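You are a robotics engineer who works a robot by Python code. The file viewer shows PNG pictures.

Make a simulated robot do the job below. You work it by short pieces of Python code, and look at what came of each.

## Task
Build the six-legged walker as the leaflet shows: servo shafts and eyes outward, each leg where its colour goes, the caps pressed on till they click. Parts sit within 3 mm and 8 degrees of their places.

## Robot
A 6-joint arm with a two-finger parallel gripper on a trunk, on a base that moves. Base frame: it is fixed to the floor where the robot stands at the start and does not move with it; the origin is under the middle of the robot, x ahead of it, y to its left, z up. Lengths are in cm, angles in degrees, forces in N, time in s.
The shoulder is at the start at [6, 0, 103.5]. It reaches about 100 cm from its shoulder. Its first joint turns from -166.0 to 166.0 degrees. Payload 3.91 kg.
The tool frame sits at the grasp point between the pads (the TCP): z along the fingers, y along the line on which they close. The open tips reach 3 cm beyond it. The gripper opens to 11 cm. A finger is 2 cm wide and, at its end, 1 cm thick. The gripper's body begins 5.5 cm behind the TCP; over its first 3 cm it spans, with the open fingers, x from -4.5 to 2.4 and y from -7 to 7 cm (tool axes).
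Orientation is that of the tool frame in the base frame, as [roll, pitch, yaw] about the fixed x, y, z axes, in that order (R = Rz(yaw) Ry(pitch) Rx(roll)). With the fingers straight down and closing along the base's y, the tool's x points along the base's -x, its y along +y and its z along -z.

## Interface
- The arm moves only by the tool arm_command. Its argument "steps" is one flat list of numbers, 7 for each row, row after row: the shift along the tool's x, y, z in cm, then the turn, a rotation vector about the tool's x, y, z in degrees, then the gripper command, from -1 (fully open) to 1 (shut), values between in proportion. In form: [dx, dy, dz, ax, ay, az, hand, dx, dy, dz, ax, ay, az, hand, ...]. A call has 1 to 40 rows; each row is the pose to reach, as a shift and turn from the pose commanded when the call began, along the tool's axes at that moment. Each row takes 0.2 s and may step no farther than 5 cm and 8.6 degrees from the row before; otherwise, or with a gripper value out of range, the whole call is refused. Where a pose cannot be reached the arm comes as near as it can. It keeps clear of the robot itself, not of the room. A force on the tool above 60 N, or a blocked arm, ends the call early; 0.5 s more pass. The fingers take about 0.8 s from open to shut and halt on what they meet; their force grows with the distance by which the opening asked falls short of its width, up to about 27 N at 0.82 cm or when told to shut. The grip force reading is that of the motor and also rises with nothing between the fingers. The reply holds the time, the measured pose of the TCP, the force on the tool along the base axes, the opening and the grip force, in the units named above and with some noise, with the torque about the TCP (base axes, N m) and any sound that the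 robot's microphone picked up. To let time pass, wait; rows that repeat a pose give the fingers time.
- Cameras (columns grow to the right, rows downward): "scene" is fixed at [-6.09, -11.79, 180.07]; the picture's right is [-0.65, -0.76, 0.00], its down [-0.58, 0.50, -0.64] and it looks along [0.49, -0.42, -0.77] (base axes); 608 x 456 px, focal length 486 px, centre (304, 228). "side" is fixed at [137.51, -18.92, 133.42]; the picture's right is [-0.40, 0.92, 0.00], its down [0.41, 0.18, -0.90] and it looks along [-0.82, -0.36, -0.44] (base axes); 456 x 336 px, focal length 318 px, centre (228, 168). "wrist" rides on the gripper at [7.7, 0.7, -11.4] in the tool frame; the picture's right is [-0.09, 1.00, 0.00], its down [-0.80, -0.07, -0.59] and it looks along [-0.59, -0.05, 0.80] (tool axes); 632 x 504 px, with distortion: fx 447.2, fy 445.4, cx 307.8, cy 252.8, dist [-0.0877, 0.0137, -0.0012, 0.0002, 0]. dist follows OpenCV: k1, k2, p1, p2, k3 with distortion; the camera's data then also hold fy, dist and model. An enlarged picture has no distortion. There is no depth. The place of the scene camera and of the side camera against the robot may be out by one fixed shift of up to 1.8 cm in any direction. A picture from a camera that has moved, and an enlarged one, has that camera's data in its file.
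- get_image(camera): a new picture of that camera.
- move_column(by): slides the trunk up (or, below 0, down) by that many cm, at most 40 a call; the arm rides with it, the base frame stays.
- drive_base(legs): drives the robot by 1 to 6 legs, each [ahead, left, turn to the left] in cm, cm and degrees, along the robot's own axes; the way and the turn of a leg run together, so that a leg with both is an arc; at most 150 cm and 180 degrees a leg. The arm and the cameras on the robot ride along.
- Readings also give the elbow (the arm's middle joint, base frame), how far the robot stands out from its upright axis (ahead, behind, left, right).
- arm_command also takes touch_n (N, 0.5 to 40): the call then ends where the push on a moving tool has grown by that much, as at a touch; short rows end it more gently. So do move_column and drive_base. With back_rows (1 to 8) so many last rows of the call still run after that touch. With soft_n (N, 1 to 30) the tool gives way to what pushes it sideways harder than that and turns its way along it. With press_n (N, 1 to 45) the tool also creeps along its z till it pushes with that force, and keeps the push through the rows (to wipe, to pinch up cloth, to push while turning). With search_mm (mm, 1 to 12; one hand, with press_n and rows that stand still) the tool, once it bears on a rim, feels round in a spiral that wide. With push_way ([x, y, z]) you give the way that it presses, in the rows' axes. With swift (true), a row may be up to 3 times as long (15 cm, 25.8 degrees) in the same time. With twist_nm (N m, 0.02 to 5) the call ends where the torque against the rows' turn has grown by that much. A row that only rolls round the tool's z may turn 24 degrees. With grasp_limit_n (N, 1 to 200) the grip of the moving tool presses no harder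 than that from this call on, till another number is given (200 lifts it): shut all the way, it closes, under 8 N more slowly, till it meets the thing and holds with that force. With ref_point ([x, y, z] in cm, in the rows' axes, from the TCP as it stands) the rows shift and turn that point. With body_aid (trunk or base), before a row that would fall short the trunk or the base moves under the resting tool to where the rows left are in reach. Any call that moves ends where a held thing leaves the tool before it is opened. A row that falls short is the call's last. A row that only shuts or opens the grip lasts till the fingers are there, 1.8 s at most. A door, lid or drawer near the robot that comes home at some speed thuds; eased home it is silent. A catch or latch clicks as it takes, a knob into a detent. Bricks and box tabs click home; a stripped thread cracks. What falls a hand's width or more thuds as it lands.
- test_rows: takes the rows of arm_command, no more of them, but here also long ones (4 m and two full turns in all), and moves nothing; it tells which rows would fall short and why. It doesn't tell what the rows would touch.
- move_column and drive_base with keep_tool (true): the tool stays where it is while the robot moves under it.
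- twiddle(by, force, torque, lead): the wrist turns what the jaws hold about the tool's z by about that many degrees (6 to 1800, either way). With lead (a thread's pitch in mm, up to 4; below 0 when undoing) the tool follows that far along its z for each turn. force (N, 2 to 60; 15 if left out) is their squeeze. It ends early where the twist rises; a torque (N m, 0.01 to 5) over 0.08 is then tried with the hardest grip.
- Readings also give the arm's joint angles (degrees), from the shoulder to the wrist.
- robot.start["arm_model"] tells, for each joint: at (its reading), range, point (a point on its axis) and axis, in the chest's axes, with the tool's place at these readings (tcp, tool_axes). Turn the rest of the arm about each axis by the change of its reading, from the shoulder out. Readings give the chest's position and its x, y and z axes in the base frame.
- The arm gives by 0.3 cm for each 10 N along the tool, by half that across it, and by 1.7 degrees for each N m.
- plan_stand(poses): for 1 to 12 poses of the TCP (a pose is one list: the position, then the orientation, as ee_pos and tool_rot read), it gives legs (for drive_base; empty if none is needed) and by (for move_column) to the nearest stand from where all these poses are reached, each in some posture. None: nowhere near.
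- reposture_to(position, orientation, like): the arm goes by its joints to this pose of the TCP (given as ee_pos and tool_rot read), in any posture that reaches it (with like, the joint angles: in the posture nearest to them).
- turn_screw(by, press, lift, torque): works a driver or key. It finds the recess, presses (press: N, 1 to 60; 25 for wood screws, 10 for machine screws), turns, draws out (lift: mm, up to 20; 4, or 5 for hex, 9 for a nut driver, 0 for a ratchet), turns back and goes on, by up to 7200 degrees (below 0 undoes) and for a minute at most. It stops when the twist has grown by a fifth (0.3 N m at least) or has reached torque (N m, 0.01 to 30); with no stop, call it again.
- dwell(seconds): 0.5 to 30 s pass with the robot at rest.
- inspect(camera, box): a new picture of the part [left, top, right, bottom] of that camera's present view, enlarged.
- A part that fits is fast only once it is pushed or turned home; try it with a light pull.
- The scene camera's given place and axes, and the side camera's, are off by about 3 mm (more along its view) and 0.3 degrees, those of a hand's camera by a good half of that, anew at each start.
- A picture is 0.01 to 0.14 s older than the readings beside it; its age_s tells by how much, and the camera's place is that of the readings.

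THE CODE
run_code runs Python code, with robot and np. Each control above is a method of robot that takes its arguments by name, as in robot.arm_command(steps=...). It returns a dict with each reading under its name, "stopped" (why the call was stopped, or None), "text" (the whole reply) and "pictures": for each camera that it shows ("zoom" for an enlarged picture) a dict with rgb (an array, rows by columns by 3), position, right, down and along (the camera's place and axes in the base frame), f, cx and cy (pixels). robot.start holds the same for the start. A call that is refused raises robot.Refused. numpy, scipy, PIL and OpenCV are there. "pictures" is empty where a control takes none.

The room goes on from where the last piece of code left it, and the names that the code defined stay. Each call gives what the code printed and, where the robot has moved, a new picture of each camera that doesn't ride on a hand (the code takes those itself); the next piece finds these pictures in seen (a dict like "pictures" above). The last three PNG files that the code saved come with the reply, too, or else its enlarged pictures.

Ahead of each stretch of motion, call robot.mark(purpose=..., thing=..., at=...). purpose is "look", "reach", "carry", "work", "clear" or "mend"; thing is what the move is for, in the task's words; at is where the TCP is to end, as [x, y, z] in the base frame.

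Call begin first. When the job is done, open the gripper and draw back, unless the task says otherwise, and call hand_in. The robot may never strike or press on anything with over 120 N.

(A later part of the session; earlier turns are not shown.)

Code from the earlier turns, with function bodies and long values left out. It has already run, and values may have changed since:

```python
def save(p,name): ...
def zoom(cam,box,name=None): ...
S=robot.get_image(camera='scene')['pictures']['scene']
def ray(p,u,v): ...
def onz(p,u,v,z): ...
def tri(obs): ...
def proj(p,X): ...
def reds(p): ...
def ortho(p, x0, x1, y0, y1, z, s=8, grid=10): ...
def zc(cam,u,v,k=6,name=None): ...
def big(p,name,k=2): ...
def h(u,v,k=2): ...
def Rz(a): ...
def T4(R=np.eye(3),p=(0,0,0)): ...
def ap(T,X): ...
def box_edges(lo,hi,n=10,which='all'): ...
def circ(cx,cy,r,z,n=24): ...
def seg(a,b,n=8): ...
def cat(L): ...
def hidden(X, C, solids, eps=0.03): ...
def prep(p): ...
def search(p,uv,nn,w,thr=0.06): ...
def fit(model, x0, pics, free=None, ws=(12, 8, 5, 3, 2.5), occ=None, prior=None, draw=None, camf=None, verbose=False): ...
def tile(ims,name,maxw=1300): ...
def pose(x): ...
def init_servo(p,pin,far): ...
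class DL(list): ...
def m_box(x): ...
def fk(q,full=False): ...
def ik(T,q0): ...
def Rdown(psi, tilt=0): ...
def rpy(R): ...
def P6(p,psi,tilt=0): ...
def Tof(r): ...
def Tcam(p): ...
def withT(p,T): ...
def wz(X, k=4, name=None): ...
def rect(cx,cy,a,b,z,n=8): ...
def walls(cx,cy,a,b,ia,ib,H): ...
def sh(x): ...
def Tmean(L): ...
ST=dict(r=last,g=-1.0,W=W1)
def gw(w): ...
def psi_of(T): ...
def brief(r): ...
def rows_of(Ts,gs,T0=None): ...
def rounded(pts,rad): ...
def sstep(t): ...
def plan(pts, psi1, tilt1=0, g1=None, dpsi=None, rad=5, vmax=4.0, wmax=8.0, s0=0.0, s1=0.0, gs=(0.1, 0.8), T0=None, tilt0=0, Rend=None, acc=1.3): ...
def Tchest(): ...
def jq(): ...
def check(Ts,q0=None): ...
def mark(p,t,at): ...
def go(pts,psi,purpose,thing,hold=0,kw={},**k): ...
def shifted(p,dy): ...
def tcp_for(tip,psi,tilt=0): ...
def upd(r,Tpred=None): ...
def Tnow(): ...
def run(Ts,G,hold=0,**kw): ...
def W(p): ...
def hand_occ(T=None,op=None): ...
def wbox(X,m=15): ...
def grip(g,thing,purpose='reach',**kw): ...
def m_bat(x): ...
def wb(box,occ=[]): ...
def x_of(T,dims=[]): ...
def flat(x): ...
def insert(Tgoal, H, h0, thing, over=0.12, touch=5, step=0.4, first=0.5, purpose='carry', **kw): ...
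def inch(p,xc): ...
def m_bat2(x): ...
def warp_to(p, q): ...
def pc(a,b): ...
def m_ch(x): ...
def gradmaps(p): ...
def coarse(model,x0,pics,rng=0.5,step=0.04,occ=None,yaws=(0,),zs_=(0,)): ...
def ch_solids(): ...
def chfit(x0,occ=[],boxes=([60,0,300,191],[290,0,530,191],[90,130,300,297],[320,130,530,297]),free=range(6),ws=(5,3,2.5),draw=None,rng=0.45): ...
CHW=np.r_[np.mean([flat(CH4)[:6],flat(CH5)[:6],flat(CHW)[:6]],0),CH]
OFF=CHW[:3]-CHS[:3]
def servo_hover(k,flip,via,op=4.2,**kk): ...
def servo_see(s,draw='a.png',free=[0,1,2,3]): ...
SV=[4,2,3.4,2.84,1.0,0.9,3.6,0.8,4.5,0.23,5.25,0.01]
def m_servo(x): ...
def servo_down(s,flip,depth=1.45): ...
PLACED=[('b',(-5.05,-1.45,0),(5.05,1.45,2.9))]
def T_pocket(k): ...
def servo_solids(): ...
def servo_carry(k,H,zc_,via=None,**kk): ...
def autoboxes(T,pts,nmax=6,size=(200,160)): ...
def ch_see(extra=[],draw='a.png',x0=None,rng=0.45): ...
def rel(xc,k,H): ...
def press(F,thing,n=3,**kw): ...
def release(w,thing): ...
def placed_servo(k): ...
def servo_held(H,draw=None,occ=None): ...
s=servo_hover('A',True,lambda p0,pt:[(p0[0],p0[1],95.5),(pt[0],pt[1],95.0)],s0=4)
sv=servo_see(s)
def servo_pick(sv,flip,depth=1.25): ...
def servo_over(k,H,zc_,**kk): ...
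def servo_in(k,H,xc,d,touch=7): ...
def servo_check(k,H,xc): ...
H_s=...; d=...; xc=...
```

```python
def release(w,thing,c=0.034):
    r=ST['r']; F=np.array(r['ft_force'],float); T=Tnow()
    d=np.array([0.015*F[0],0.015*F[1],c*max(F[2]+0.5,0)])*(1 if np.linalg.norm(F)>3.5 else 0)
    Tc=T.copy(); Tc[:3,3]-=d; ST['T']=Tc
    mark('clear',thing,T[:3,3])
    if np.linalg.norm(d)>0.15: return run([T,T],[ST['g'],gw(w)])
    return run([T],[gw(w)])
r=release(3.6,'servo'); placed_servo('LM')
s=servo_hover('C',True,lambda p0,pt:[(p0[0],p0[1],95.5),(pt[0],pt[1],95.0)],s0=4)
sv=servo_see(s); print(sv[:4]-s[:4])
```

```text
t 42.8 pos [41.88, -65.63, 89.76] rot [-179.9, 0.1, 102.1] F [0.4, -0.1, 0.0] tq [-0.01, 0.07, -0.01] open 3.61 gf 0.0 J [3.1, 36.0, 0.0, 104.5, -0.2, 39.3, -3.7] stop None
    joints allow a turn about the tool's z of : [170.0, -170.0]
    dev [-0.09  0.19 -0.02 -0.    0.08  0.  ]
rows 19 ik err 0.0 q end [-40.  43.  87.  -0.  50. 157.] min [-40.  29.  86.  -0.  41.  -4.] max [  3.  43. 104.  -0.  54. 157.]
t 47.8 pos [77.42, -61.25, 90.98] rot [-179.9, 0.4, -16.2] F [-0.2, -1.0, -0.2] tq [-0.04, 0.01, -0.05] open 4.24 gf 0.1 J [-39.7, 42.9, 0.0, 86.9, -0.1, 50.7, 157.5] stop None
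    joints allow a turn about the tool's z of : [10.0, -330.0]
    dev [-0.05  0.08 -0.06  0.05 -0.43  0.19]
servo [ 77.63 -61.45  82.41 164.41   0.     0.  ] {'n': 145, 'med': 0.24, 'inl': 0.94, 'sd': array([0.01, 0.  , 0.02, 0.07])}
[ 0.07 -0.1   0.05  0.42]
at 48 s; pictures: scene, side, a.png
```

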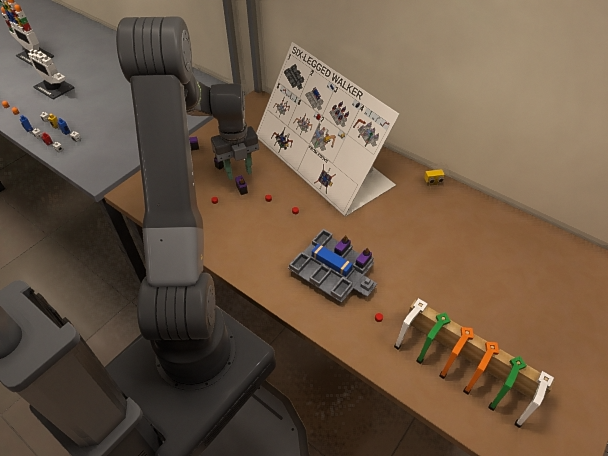

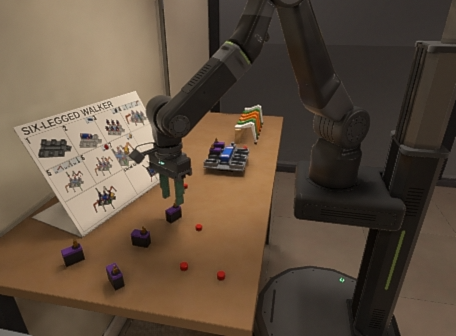

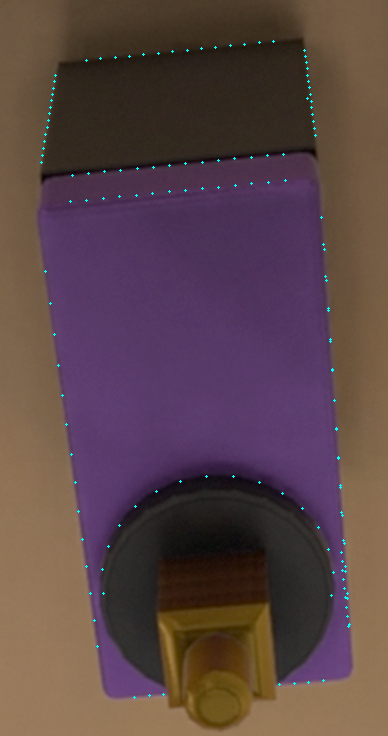

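```python
H_s=servo_pick(sv,True)
H_s,xc,d=servo_over('LR',H_s,94.5)
if np.hypot(d[0],d[1])<0.4 and abs(d[3])<2:
    H_s,xc,d=servo_in('LR',H_s,xc,d)
save(ST['W'],'b.png')
```

```text
t 49.9 pos [77.59, -61.42, 87.1] rot [-179.8, 0.2, -15.7] F [0.8, 0.9, 0.2] tq [0.0, 0.02, 0.01] open 1.94 gf 26.6 J [-39.5, 47.0, 0.0, 87.4, 0.3, 45.8, 156.4] stop None
    joints allow a turn about the tool's z of : [10.0, -330.0]
    dev [ 0.02  0.03 -0.09  0.27 -0.23  0.08]
servo [ 77.64 -61.4   82.41 163.75   0.     0.  ] {'n': 94, 'med': 0.34, 'inl': 0.88, 'sd': array([0.01, 0.01, 0.02, 0.14])}
H [   0.1    -0.05    4.71 -179.38 -179.87   -0.12]
rows 19 ik err 0.0 q end [ -5.  33. 105.  -0.  42.   4.] min [-39.  30.  86.  -0.  42.   4.] max [ -5.  46. 105.   0.  54. 156.]
t 54.9 pos [48.04, -64.95, 91.59] rot [-179.9, 0.2, 102.8] F [-0.2, 0.1, 0.1] tq [0.0, 0.03, -0.02] open 1.94 gf 27.1 J [-5.6, 33.3, 0.0, 104.6, 0.0, 41.8, 4.2] stop None
    joints allow a turn about the tool's z of : [160.0, -170.0]
    dev [ 0.14 -0.13 -0.18 -0.1  -0.07 -0.12]
held [   0.1    -0.04    4.7   179.92 -179.86   -0.12] 99 0.36 0.88
chassis [  40.93  -61.52   84.95 -167.88    0.08    0.03] {'n': 210, 'med': 0.27, 'inl': 0.93, 'sd': array([0.  , 0.  , 0.01, 0.02, 0.09, 0.06])}
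rel [0.24 0.22 1.9  0.8  0.08 0.01]
t 57.0 pos [47.8, -64.69, 89.8] rot [179.9, 0.2, 102.2] F [2.3, -0.3, -0.6] tq [0.0, -0.06, -0.03] open 1.94 gf 26.7 J [-5.1, 35.3, 0.0, 105.5, 0.3, 39.0, 4.1] stop stopped in row 7: the force on the tool changed by as much as was asked; the commanded pose now lies on the row's line, as far along as the tool got
    joints allow a turn about the tool's z of : [160.0, -170.0]
    stopped in row 7 : the force on the tool changed by as much as was asked; the commanded pose now lies on the row's line, as far along as the tool got
held [   0.11   -0.04    4.68 -179.92 -179.86   -0.11] 72 0.18 0.89
chassis [  40.99  -61.53   84.87 -167.87    0.11    0.03] {'n': 164, 'med': 0.22, 'inl': 0.96, 'sd': array([0.  , 0.  , 0.01, 0.02, 0.08, 0.05])}
rel [-0.05 -0.02  0.19  0.02  0.26  0.06]
at 57 s; pictures: scene, side, a.png, b.png
```

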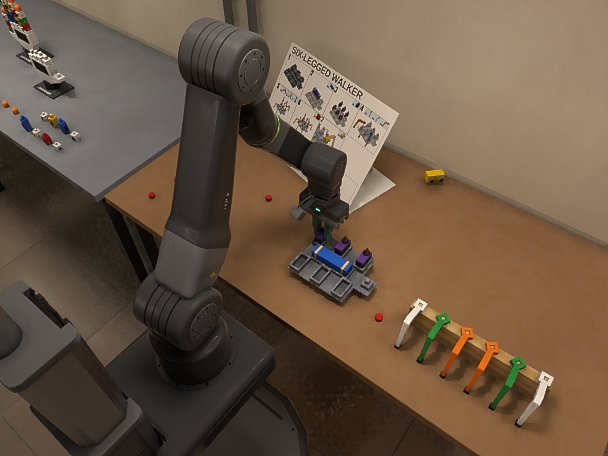

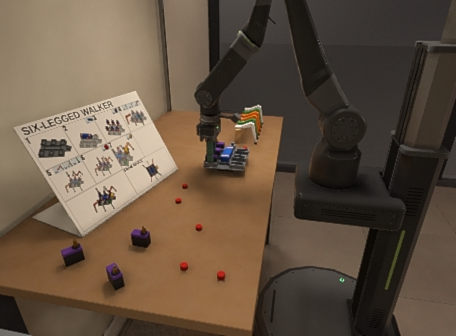

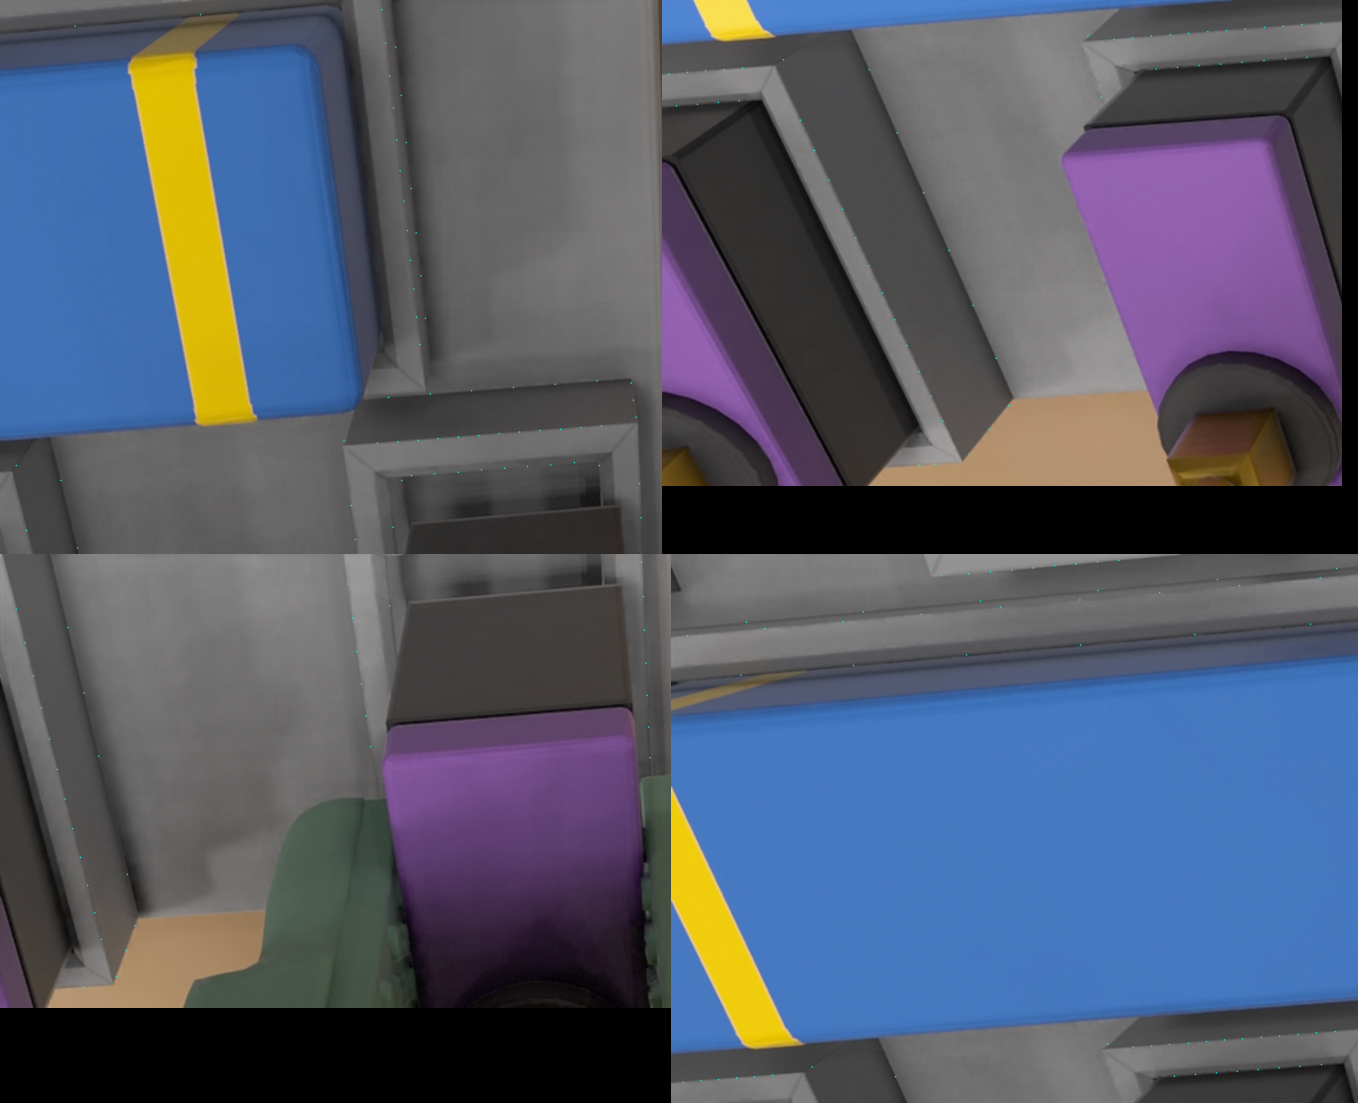

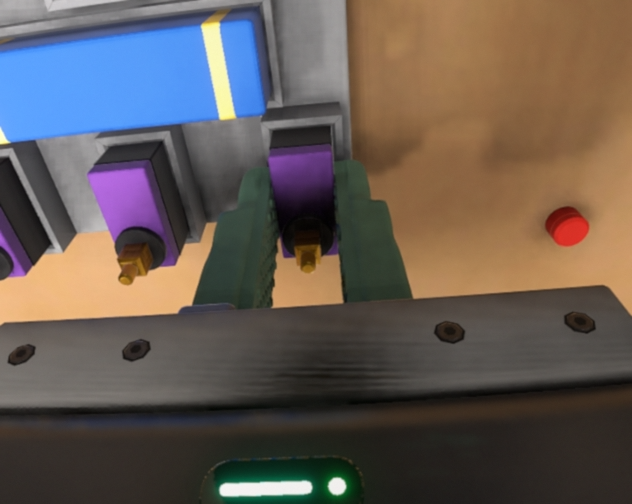

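```python
CHW[:3]=[40.97,-61.55,84.96]
r=release(3.6,'servo'); placed_servo('LR')
s=servo_hover('D',False,lambda p0,pt:[(p0[0],p0[1],95.0),(pt[0],pt[1],95.0)],s0=4)
sv=servo_see(s); print(sv[:4]-s[:4]); save(ST['W'],'b.png')
```

```text
t 57.8 pos [47.76, -64.69, 89.74] rot [179.9, 0.1, 102.2] F [0.2, 0.7, 0.8] tq [0.02, -0.03, 0.01] open 3.64 gf 0.1 J [-5.1, 35.5, 0.0, 105.5, 0.3, 38.9, 4.1] stop None
    mean force : [0.91, 0.09, 0.16]
    joints allow a turn about the tool's z of : [160.0, -170.0]
    dev [-0.13 -0.03 -0.02 -0.02  0.11  0.08]
rows 16 ik err 0.0 q end [-46.  53.  67.   0.  61.  48.] min [-46.  29.  66.   0.  41.   4.] max [ -5.  53. 105.   0.  63.  48.]
t 62.1 pos [89.43, -62.91, 90.94] rot [-179.7, 0.2, 99.4] F [0.1, 0.0, 0.2] tq [-0.03, 0.01, 0.02] open 4.2 gf 0.2 J [-45.7, 52.5, 0.0, 67.2, -0.4, 60.3, 48.0] stop None
    joints allow a turn about the tool's z of : [120.0, -220.0]
    dev [-0.09  0.15 -0.18  0.34 -0.18  0.07]
servo [ 89.5  -62.89  82.38  99.49   0.     0.  ] {'n': 156, 'med': 0.34, 'inl': 0.92, 'sd': array([0.  , 0.01, 0.01, 0.08])}
[-0.01  0.02  0.02  0.03]
at 62 s; pictures: scene, side, a.png, b.png
```

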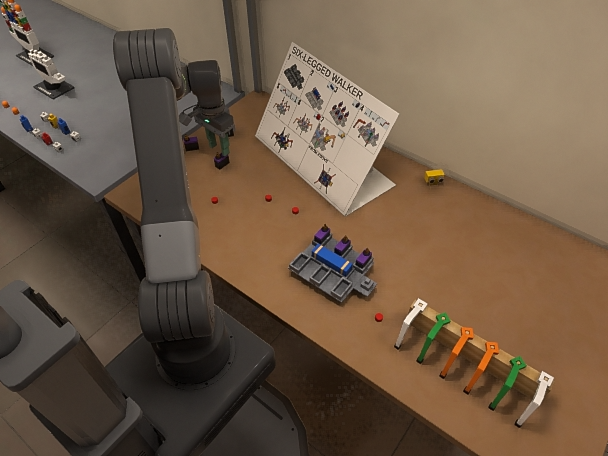

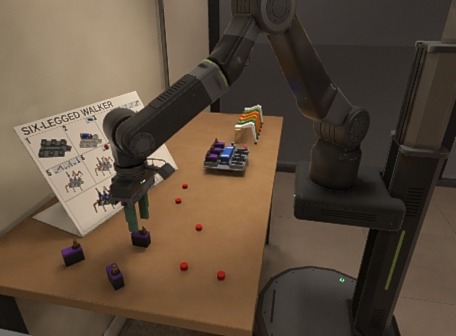

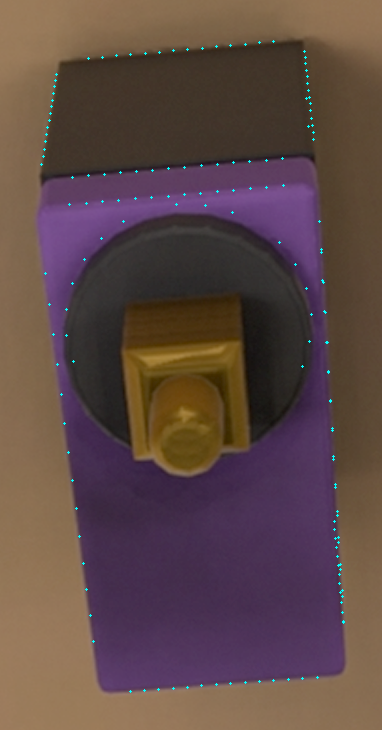

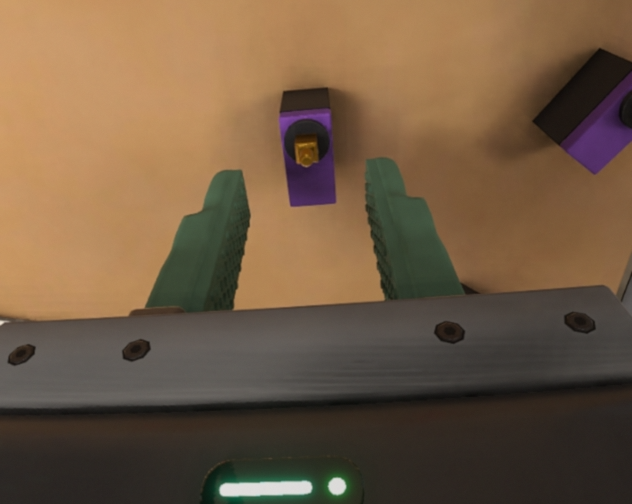

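```python
SV[4]=0.96   # collar edge as seen from the shaft side
H_s=servo_pick(sv,False)
H_s,xc,d=servo_over('RF',H_s,94.5)
if np.hypot(d[0],d[1])<0.4 and abs(d[3])<2:
    H_s,xc,d=servo_in('RF',H_s,xc,d)
save(ST['W'],'b.png')
```

```text
t 63.9 pos [89.59, -63.05, 87.09] rot [-179.9, -0.1, 99.4] F [-0.3, -0.3, 0.1] tq [0.03, -0.04, 0.02] open 1.95 gf 27.1 J [-45.4, 56.0, 0.0, 67.3, 0.2, 56.8, 47.5] stop None
    joints allow a turn about the tool's z of : [120.0, -220.0]
    dev [ 0.06 -0.1  -0.04  0.12  0.23  0.09]
servo [ 89.49 -62.84  82.41  99.61   0.     0.  ] {'n': 110, 'med': 0.47, 'inl': 0.99, 'sd': array([0.01, 0.01, 0.01, 0.25])}
H [  0.2   -0.05   4.7   -0.16 179.94  -0.12]
rows 19 ik err 0.0 q end [ 15.  28. 114.   0.  38. -15.] min [-45.  24.  67.   0.  38. -15.] max [ 15.  55. 114.   0.  63.  47.]
t 68.8 pos [34.28, -58.75, 91.43] rot [179.8, -0.3, 102.0] F [-0.4, -1.1, -1.6] tq [-0.03, -0.01, 0.03] open 1.94 gf 27.0 J [14.5, 28.8, 0.0, 113.5, 0.1, 38.0, -15.0] stop None
    joints allow a turn about the tool's z of : [180.0, -150.0]
    dev [ 0.08 -0.11 -0.25 -0.24  0.17 -0.06]
held [  0.19  -0.04   4.7    0.07 179.94  -0.12] 110 0.27 0.87
chassis [  41.03  -61.47   84.9  -167.85    0.05    0.16] {'n': 347, 'med': 0.4, 'inl': 0.97, 'sd': array([0.  , 0.  , 0.01, 0.02, 0.05, 0.04])}
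rel [-0.17 -0.01  1.89 -0.22 -0.09 -0.22]
t 71.1 pos [34.28, -58.49, 89.74] rot [-179.7, -0.1, 102.0] F [0.0, -0.3, 2.2] tq [0.06, -0.02, 0.03] open 1.94 gf 26.9 J [14.3, 31.1, 0.0, 114.7, -0.5, 34.1, -14.3] stop stopped in row 7: the force on the tool changed by as much as was asked; the commanded pose now lies on the row's line, as far along as the tool got
    joints allow a turn about the tool's z of : [180.0, -150.0]
    stopped in row 7 : the force on the tool changed by as much as was asked; the commanded pose now lies on the row's line, as far along as the tool got
held [  0.2   -0.05   4.68  -0.26 179.94  -0.12] 86 0.31 0.91
chassis [  40.99  -61.5    84.96 -167.9     0.13    0.07] {'n': 290, 'med': 0.5, 'inl': 0.91, 'sd': array([0.  , 0.  , 0.01, 0.03, 0.07, 0.04])}
rel [ 0.01 -0.02  0.18  0.14  0.27 -0.05]
at 71 s; pictures: scene, side, a.png, b.png
```

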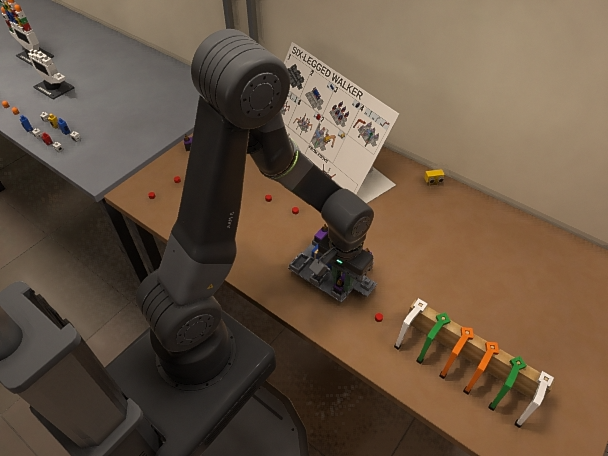

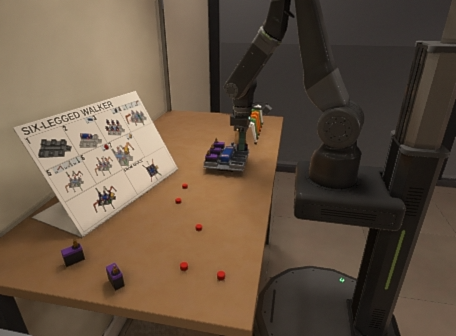

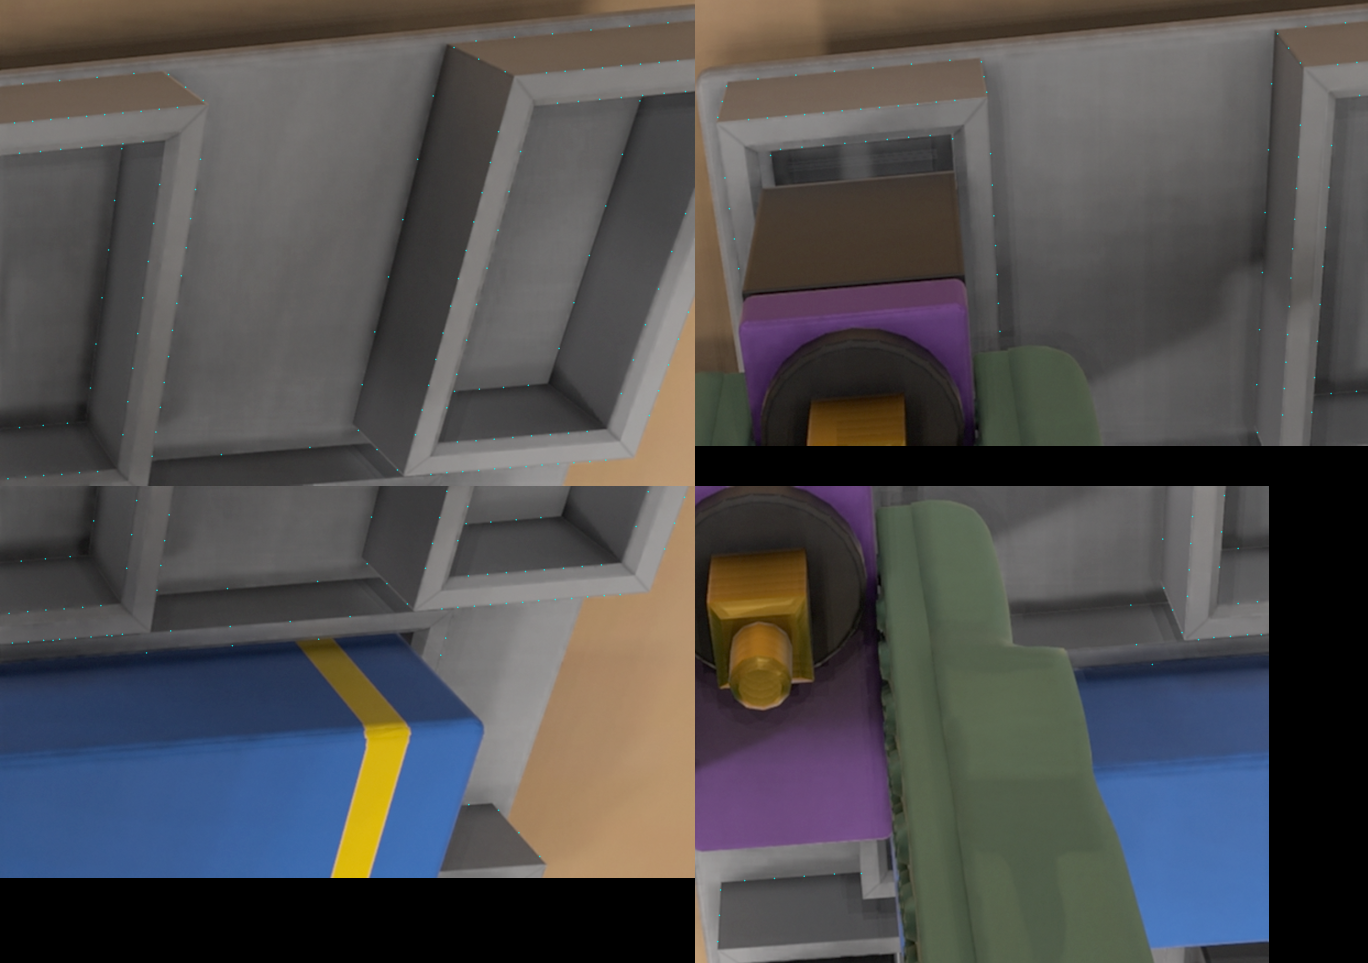

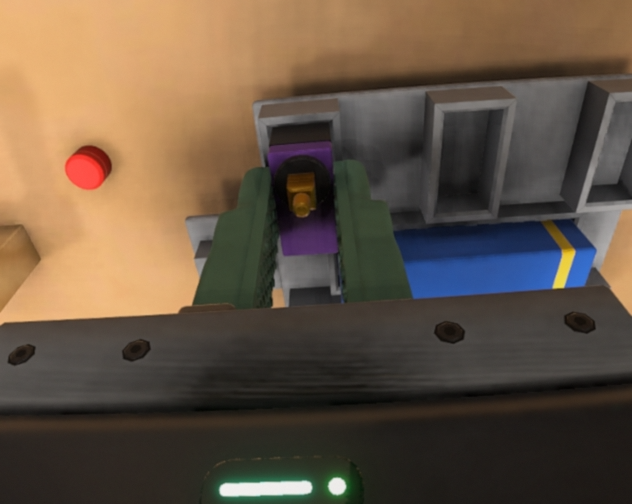

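```python
r=release(3.6,'servo'); placed_servo('RF')
s=servo_hover('E',False,lambda p0,pt:[(p0[0],p0[1],95.5),(pt[0],pt[1],95.0)],s0=4,vmax=4.5)
sv=servo_see(s); print(sv[:4]-s[:4]); save(ST['W'],'b.png')
```

```text
t 71.9 pos [34.27, -58.69, 89.78] rot [-179.8, -0.1, 102.0] F [-0.2, 0.9, 0.3] tq [0.04, 0.0, -0.04] open 3.65 gf 0.1 J [14.3, 31.2, 0.0, 114.6, -0.5, 34.2, -14.4] stop None
    mean force : [-0.08, 0.11, 0.71]
    joints allow a turn about the tool's z of : [180.0, -150.0]
    dev [-0.03 -0.16 -0.   -0.03  0.04 -0.01]
rows 20 ik err 0.0 q end [-53.  63.  46.  -0.  72.  92.] min [-53.  22.  45.  -0.  36. -14.] max [ 14.  63. 114.   0.  74.  92.]
t 77.1 pos [101.44, -60.08, 91.17] rot [-179.9, 0.1, 63.1] F [-0.3, -0.8, -1.0] tq [-0.01, -0.03, -0.01] open 4.1 gf 0.1 J [-53.0, 62.1, 0.0, 46.4, 0.0, 71.5, 91.5] stop None
    joints allow a turn about the tool's z of : [80.0, -260.0]
    dev [-0.06  0.19  0.07  0.12 -0.09 -0.19]
servo [101.67 -60.24  82.32  62.07   0.     0.  ] {'n': 145, 'med': 0.44, 'inl': 0.92, 'sd': array([0.  , 0.01, 0.02, 0.1 ])}
[ 0.14 -0.1  -0.04 -0.75]
at 77 s; pictures: scene, side, a.png, b.png
```

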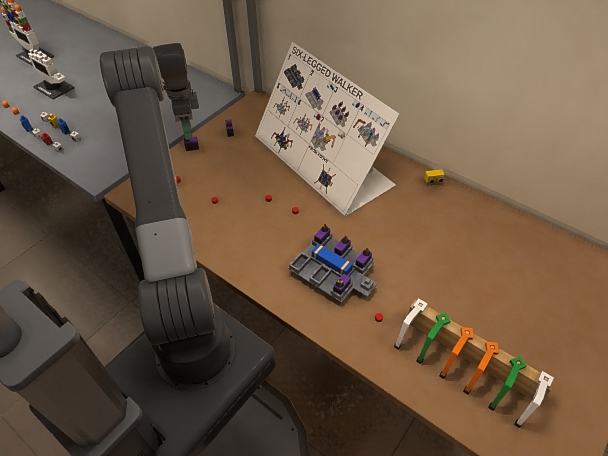

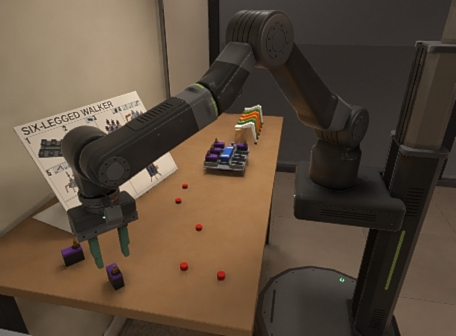

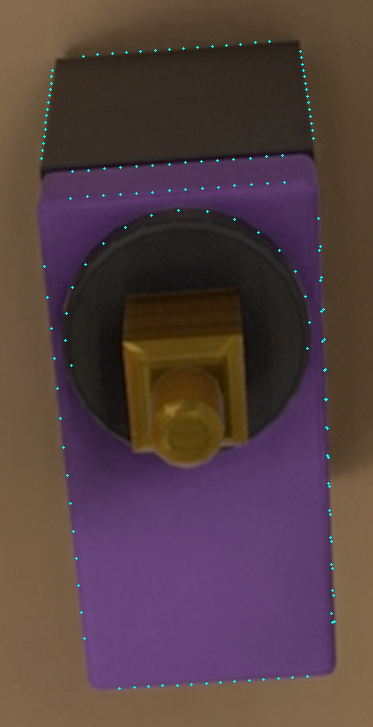

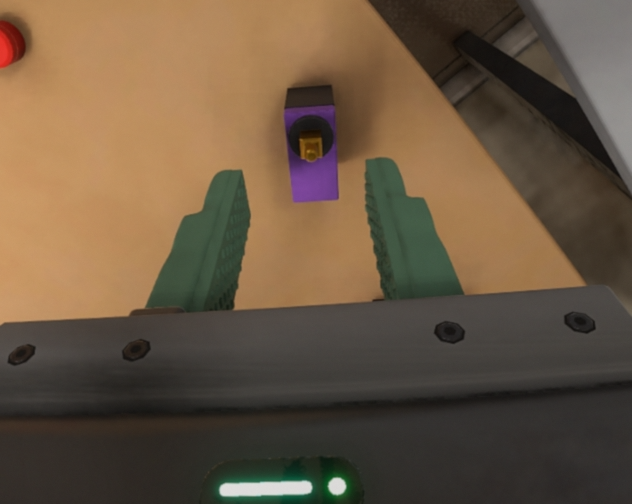

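```python
Wp=W(ST['W']); o,d1=ray(Wp,519,2); _,d2=ray(Wp,630,188); nrm=np.cross(d1,d2)
E_=[]
for uv in [(97,194),(170,142.5),(240,93)]:
    o2,d=ray(S,*uv); o2=o2+OFF; t=((o-o2)@nrm)/(d@nrm); E_.append(o2+t*d); print(o2+t*d)
body=ap(T4(Rdown(62),(101.67,-60.24,87)),[[a,b,-5.5] for a in(-4.5,2.4) for b in(-7,7)]); print(body)
if max(e[2] for e in E_)<90:
    H_s=servo_pick(sv,False)
    H_s,xc,d=servo_over('RM',H_s,94.5,vmax=4.5)
    if np.hypot(d[0],d[1])<0.4 and abs(d[3])<2:
        H_s,xc,d=servo_in('RM',H_s,xc,d)
    save(ST['W'],'b.png')
```

```text
[106.16 -30.32  78.86]
[112.15 -57.87  78.96]
[119.16 -90.15  79.14]
[[ 93.38 -60.93  92.5 ]
 [105.74 -67.5   92.5 ]
 [ 96.62 -54.83  92.5 ]
 [108.98 -61.41  92.5 ]]
t 79.0 pos [101.76, -60.16, 87.12] rot [-179.7, 0.1, 62.1] F [-0.8, -0.2, -0.3] tq [0.03, 0.01, 0.02] open 1.96 gf 27.5 J [-53.0, 65.3, 0.0, 46.9, 0.0, 67.9, 92.3] stop None
    joints allow a turn about the tool's z of : [80.0, -260.0]
    dev [-0.    0.16  0.02  0.26 -0.1  -0.06]
servo [101.63 -60.18  82.34  62.     0.     0.  ] {'n': 107, 'med': 0.41, 'inl': 0.93, 'sd': array([0.01, 0.01, 0.02, 0.24])}
H [  0.07  -0.05   4.74   0.1  179.87   0.05]
rows 19 ik err 0.0 q end [  5.  26. 118.   0.  36.  -5.] min [-53.  22.  46.  -0.  36.  -5.] max [  5.  65. 118.   0.  73.  92.]
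t 84.0 pos [40.03, -57.2, 91.46] rot [-180.0, 0.0, 102.2] F [-0.2, -0.4, -1.0] tq [-0.01, 0.0, 0.01] open 1.95 gf 27.4 J [4.3, 26.6, 0.0, 117.7, 0.0, 35.7, -5.0] stop None
    joints allow a turn about the tool's z of : [170.0, -160.0]
    dev [-0.05  0.06 -0.27 -0.14  0.06 -0.03]
held [  0.1   -0.05   4.67   0.06 179.87   0.05] 107 0.35 0.88
chassis [  40.93  -61.56   84.97 -167.84    0.31    0.13] {'n': 208, 'med': 0.38, 'inl': 0.87, 'sd': array([0.  , 0.  , 0.01, 0.02, 0.06, 0.05])}
rel [ 0.09 -0.02  1.86  0.01 -0.01 -0.36]
t 86.0 pos [40.02, -57.22, 89.86] rot [-180.0, 0.0, 102.2] F [1.0, 2.3, 0.9] tq [0.05, -0.01, -0.01] open 1.95 gf 27.0 J [4.4, 29.4, 0.0, 118.1, 0.0, 32.6, -5.1] stop stopped in row 7: the force on the tool changed by as much as was asked; the commanded pose now lies on the row's line, as far along as the tool got
    joints allow a turn about the tool's z of : [170.0, -160.0]
    stopped in row 7 : the force on the tool changed by as much as was asked; the commanded pose now lies on the row's line, as far along as the tool got
held [  0.1   -0.04   4.67   0.26 179.87   0.05] 83 0.26 0.94
chassis [  40.94  -61.54   85.02 -167.88    0.39    0.12] {'n': 218, 'med': 0.4, 'inl': 0.89, 'sd': array([0.  , 0.  , 0.01, 0.02, 0.06, 0.05])}
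rel [ 0.02  0.02  0.23 -0.2  -0.05 -0.46]
at 86 s; pictures: scene, side, a.png, b.png
```

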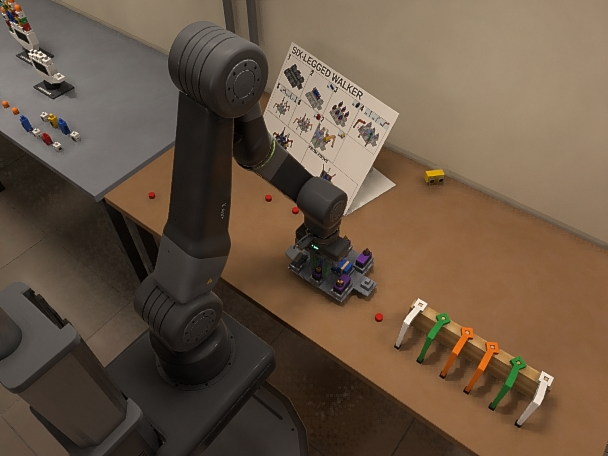

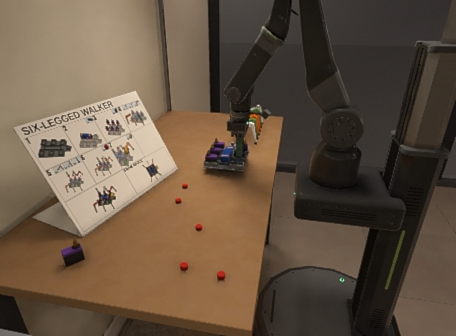

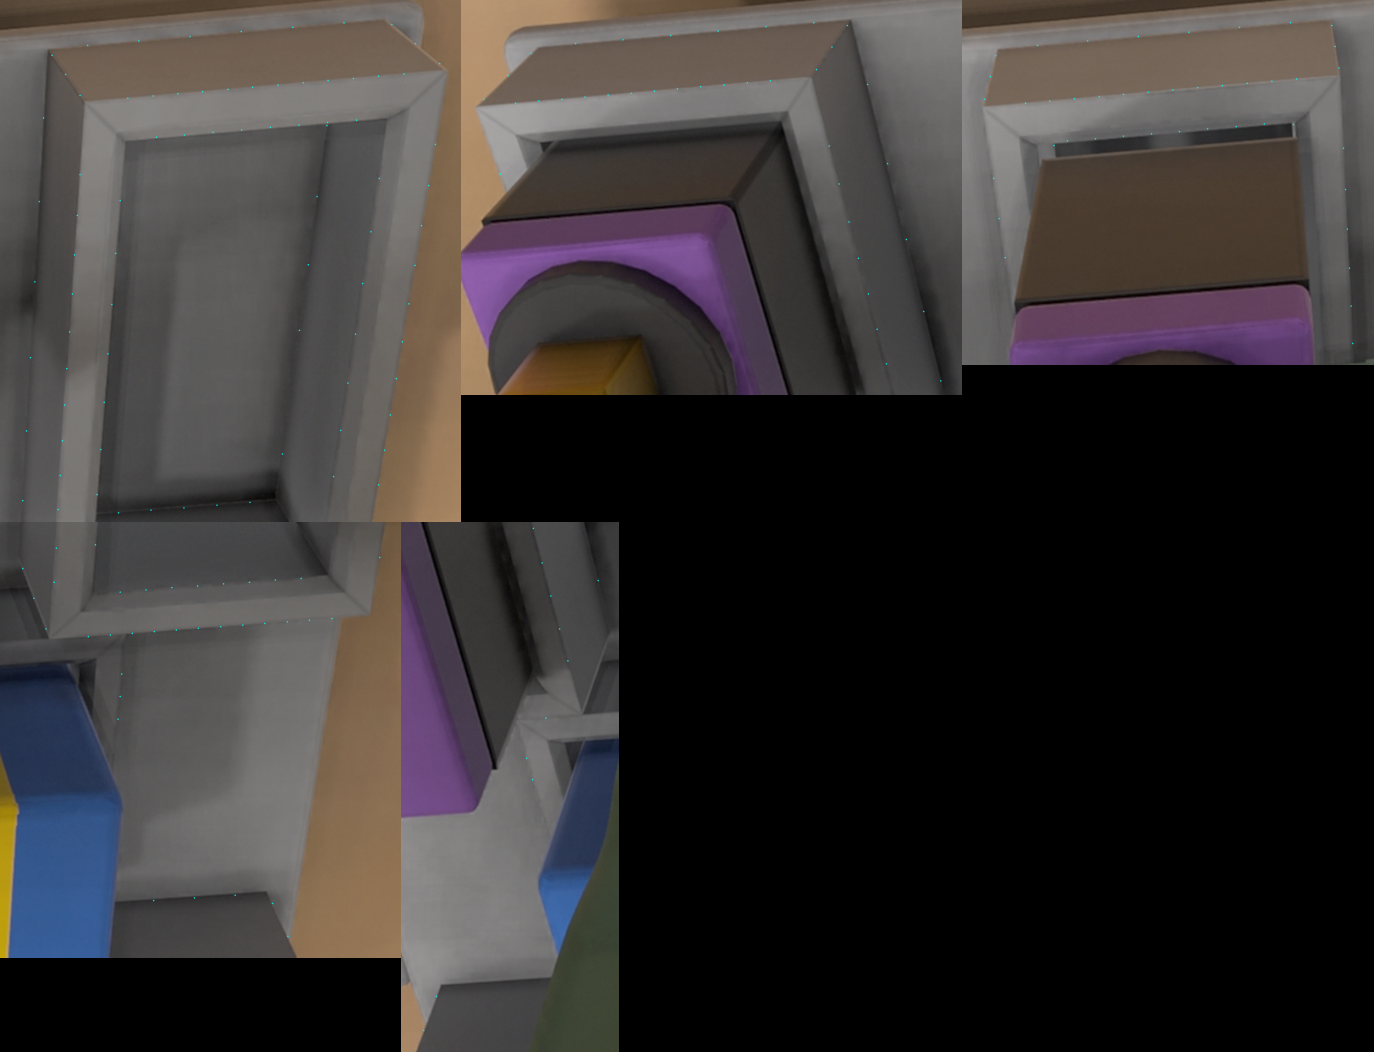

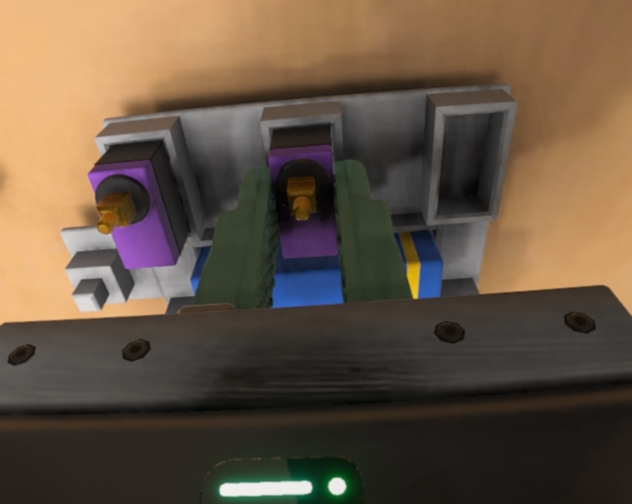

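```python
r=release(3.6,'servo'); placed_servo('RM')
s=servo_hover('F',False,lambda p0,pt:[(p0[0],p0[1],95.8),(pt[0],pt[1],94.5)],s0=4,vmax=4.5)
sv=servo_see(s); print(sv[:4]-s[:4]); save(ST['W'],'b.png')
```

```text
t 86.9 pos [39.97, -57.44, 89.74] rot [-180.0, 0.0, 102.2] F [-0.5, 1.1, 0.0] tq [0.0, 0.0, -0.01] open 3.64 gf 0.1 J [4.4, 29.5, 0.0, 117.9, 0.0, 32.6, -5.1] stop None
    mean force : [0.32, 1.08, 0.79]
    joints allow a turn about the tool's z of : [170.0, -160.0]
    dev [-0.01 -0.21 -0.05  0.03  0.02  0.02]
rows 19 ik err 0.0 q end [-44.  74.  23.   0.  84.  -7.] min [-44.  22.  22.   0.  35.  -7.] max [  4.  74. 117.   0.  86.   7.]
t 91.1 pos [100.6, -72.96, 91.09] rot [-179.8, 0.2, 151.6] F [-0.9, -0.3, -0.5] tq [-0.04, 0.0, -0.03] open 4.11 gf 0.0 J [-43.8, 72.8, 0.0, 24.0, -0.3, 82.8, -6.1] stop None
    joints allow a turn about the tool's z of : [170.0, -160.0]
    dev [ 0.31  0.18 -0.    0.26 -0.21  0.14]
servo [100.31 -73.28  82.43 151.48   0.     0.  ] {'n': 171, 'med': 0.43, 'inl': 0.82, 'sd': array([0.01, 0.  , 0.02, 0.08])}
[ 0.09 -0.15  0.07 -0.13]
at 91 s; pictures: scene, side, a.png, b.png
```

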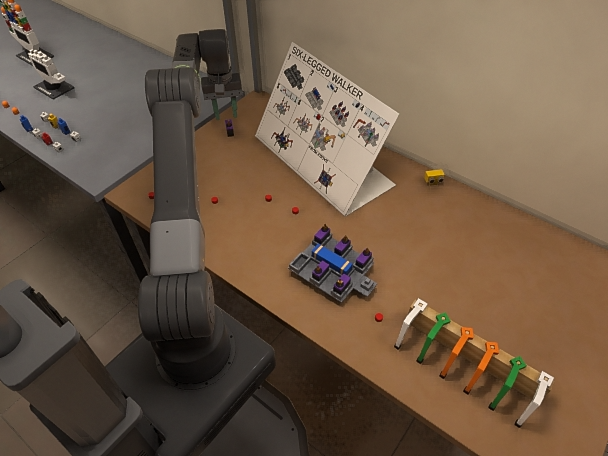

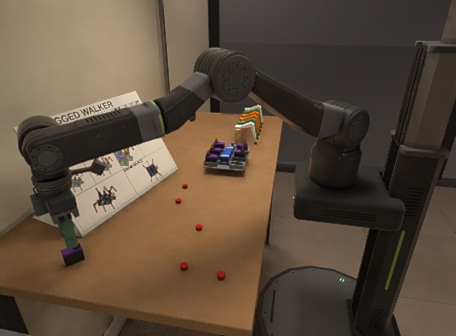

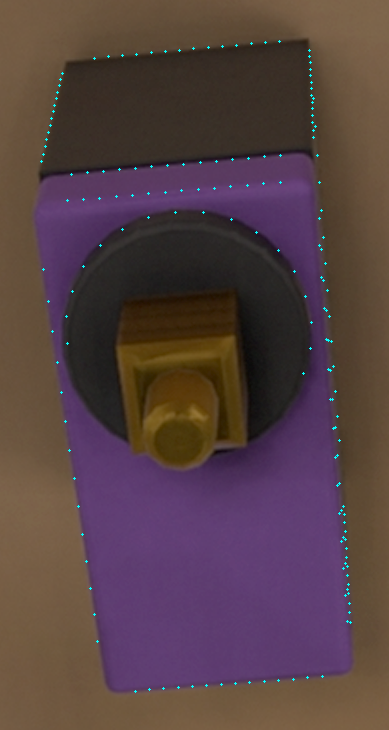

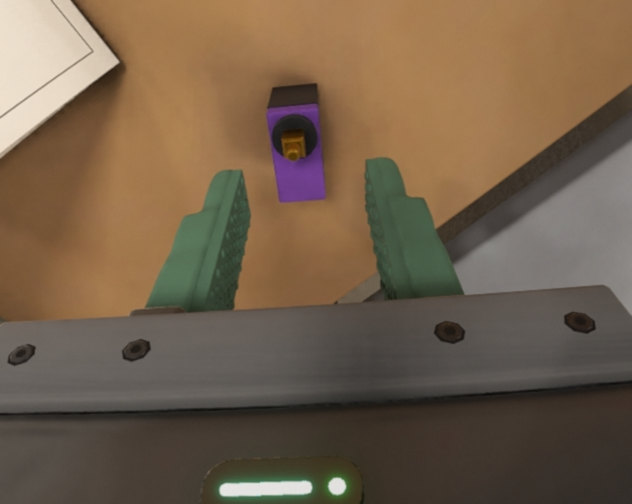

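```python
H_s=servo_pick(sv,False)
H_s,xc,d=servo_over('RR',H_s,94.5,vmax=4.5)
if np.hypot(d[0],d[1])<0.4 and abs(d[3])<2:
    H_s,xc,d=servo_in('RR',H_s,xc,d)
save(ST['W'],'b.png')
```

```text
t 93.0 pos [100.2, -73.41, 87.26] rot [179.9, -0.1, 151.7] F [-0.5, 0.2, 2.2] tq [-0.04, -0.01, -0.01] open 1.94 gf 27.2 J [-43.3, 75.6, 0.0, 24.4, 0.2, 80.0, -6.9] stop None
    joints allow a turn about the tool's z of : [180.0, -160.0]
    dev [-0.11 -0.07  0.04 -0.15  0.13 -0.21]
servo [100.32 -73.38  82.4  151.24   0.     0.  ] {'n': 105, 'med': 0.16, 'inl': 0.98, 'sd': array([0.01, 0.01, 0.01, 0.19])}
H [   0.01   -0.06    4.8     0.34 -179.92   -0.07]
rows 18 ik err 0.0 q end [ -6.  25. 119.   0.  36.   5.] min [-43.  22.  23.   0.  36.  -7.] max [ -6.  75. 119.   0.  84.  13.]
t 97.1 pos [45.7, -55.96, 91.89] rot [-179.9, -0.2, 102.4] F [0.8, -0.2, -0.5] tq [-0.02, -0.01, 0.0] open 1.93 gf 27.6 J [-6.1, 25.1, 0.0, 119.1, 0.1, 36.0, 5.1] stop None
    joints allow a turn about the tool's z of : [160.0, -170.0]
    dev [-0.25 -0.07  0.09  0.12  0.08  0.04]
held [   0.01   -0.05    4.81    0.25 -179.92   -0.07] 105 0.24 0.93
chassis [  40.98  -61.48   84.91 -167.87    0.11   -0.01] {'n': 211, 'med': 0.3, 'inl': 0.97, 'sd': array([0.  , 0.  , 0.  , 0.02, 0.05, 0.05])}
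rel [-0.08  0.29  2.18  0.03  0.11 -0.19]
t 98.5 pos [46.01, -55.89, 91.3] rot [180.0, -0.2, 102.4] F [-0.6, 0.5, -1.0] tq [0.01, 0.0, 0.0] open 1.93 gf 27.5 J [-6.7, 26.2, 0.0, 119.4, 0.1, 34.6, 5.8] stop stopped in row 5: the force on the tool changed by as much as was asked; the commanded pose now lies on the row's line, as far along as the tool got
    joints allow a turn about the tool's z of : [160.0, -170.0]
    stopped in row 5 : the force on the tool changed by as much as was asked; the commanded pose now lies on the row's line, as far along as the tool got
held [   0.     -0.06    4.82    0.21 -179.92   -0.07] 105 0.36 0.92
chassis [  40.98  -61.5    84.95 -167.84    0.12    0.1 ] {'n': 170, 'med': 0.31, 'inl': 0.96, 'sd': array([0.  , 0.  , 0.01, 0.02, 0.05, 0.06])}
rel [-0.08 -0.05  1.47  0.04  0.13 -0.24]
at 99 s; pictures: scene, side, a.png, b.png
```

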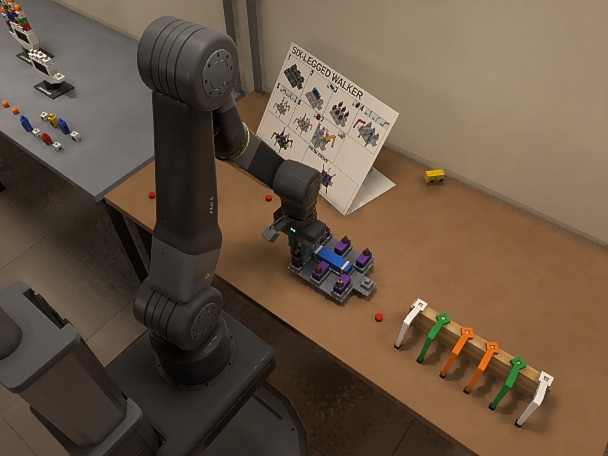

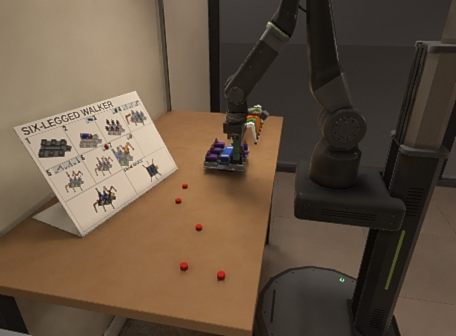

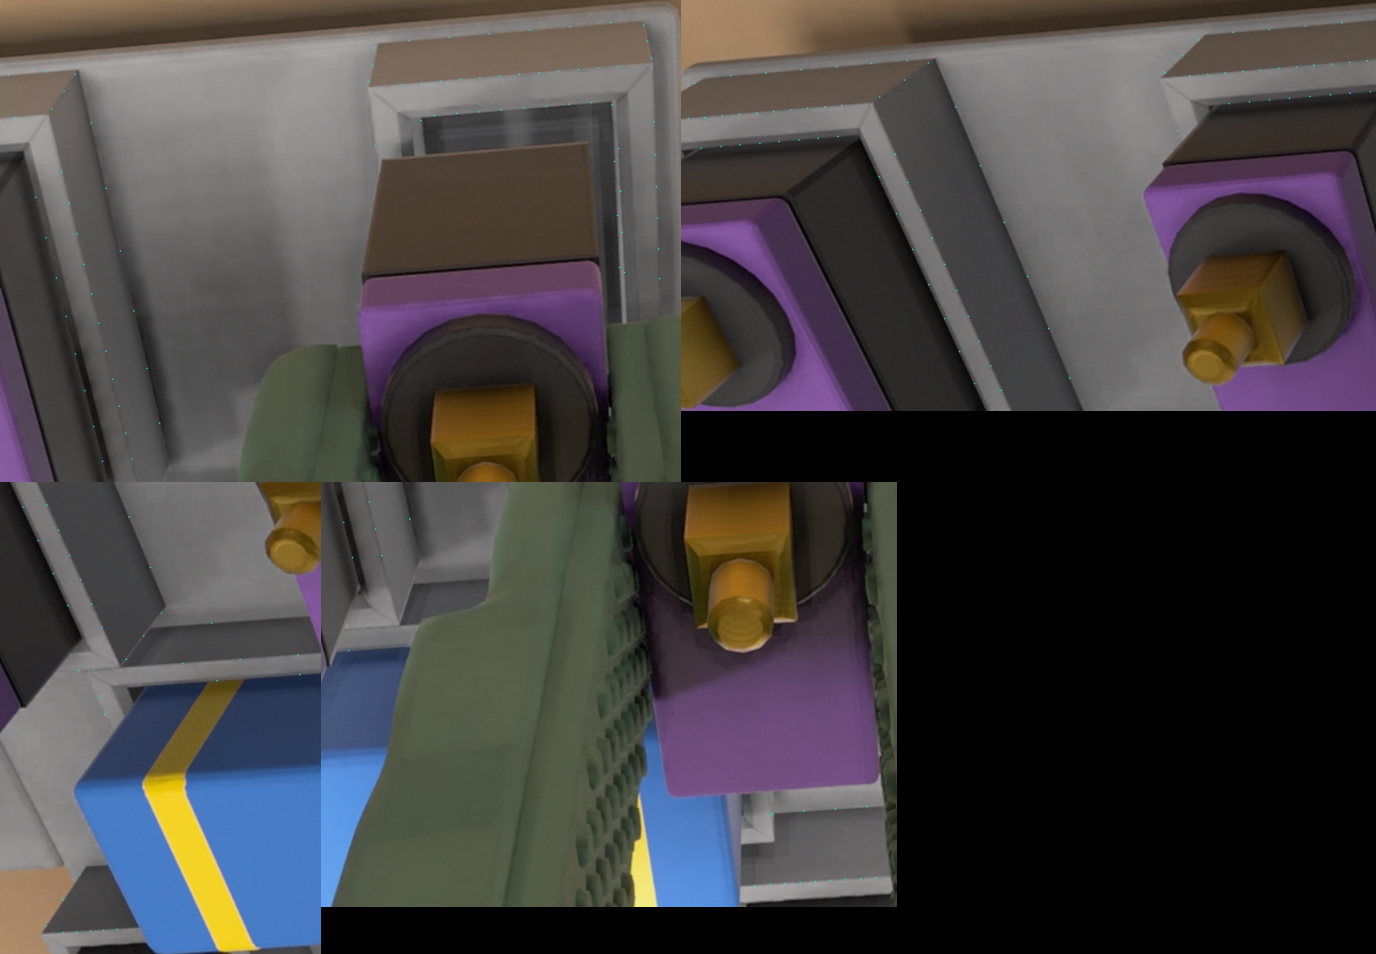

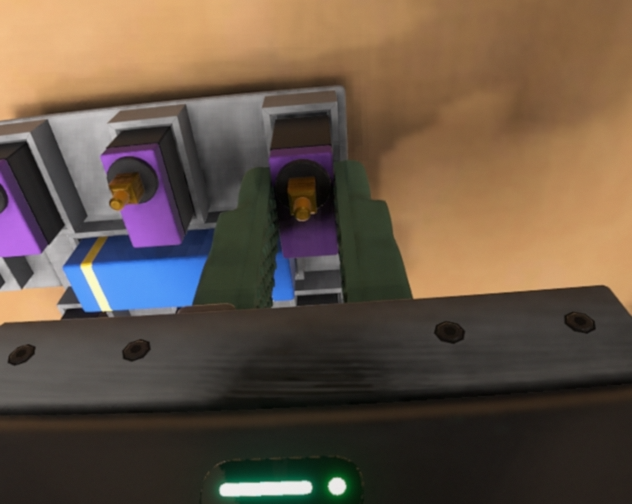

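```python
def nudge_down(Tgoal,H,d,thing,lead=(0,0),over=0.15,touch=8,step=0.3,purpose='mend'):
    Hi=np.linalg.inv(H); Tg=Tgoal@T4(np.eye(3),(lead[0],lead[1],0)); Ts=[T4(np.eye(3),(0,0,d[2]+0.02))@Tg@Hi]
    n=int(np.ceil((d[2]+over)/step))
    for z in np.linspace(d[2],-over,n+1)[1:]: Ts.append(T4(np.eye(3),(0,0,z))@Tg@Hi)
    mark(purpose,thing,(Tgoal@Hi)[:3,3]); return run(Ts,[ST['g']]*len(Ts),touch_n=touch)
r=nudge_down(pose(flat(xc))@T_pocket('RR'),H_s,d,'servo',lead=(0.03,0))
H_s,xc,d=servo_check('RR',H_s,xc)
```

```text
t 100.6 pos [45.91, -55.81, 89.99] rot [179.8, 0.2, 102.3] F [-1.9, 0.0, 0.3] tq [-0.03, 0.11, -0.02] open 1.93 gf 27.6 J [-6.7, 28.1, 0.0, 120.4, 0.2, 31.3, 5.7] stop stopped in row 7: the force on the tool changed by as much as was asked; the commanded pose now lies on the row's line, as far along as the tool got
    joints allow a turn about the tool's z of : [160.0, -170.0]
    stopped in row 7 : the force on the tool changed by as much as was asked; the commanded pose now lies on the row's line, as far along as the tool got
held [   0.01   -0.05    4.81    0.28 -179.92   -0.07] 79 0.22 0.91
chassis [  41.    -61.51   84.96 -167.91    0.17    0.12] {'n': 169, 'med': 0.36, 'inl': 0.92, 'sd': array([0.  , 0.  , 0.01, 0.02, 0.08, 0.05])}
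rel [ 0.03 -0.03  0.2  -0.08  0.    0.1 ]
at 101 s; pictures: scene, side, 304_zoom.png, 305_zoom.png, 306_zoom.png
```

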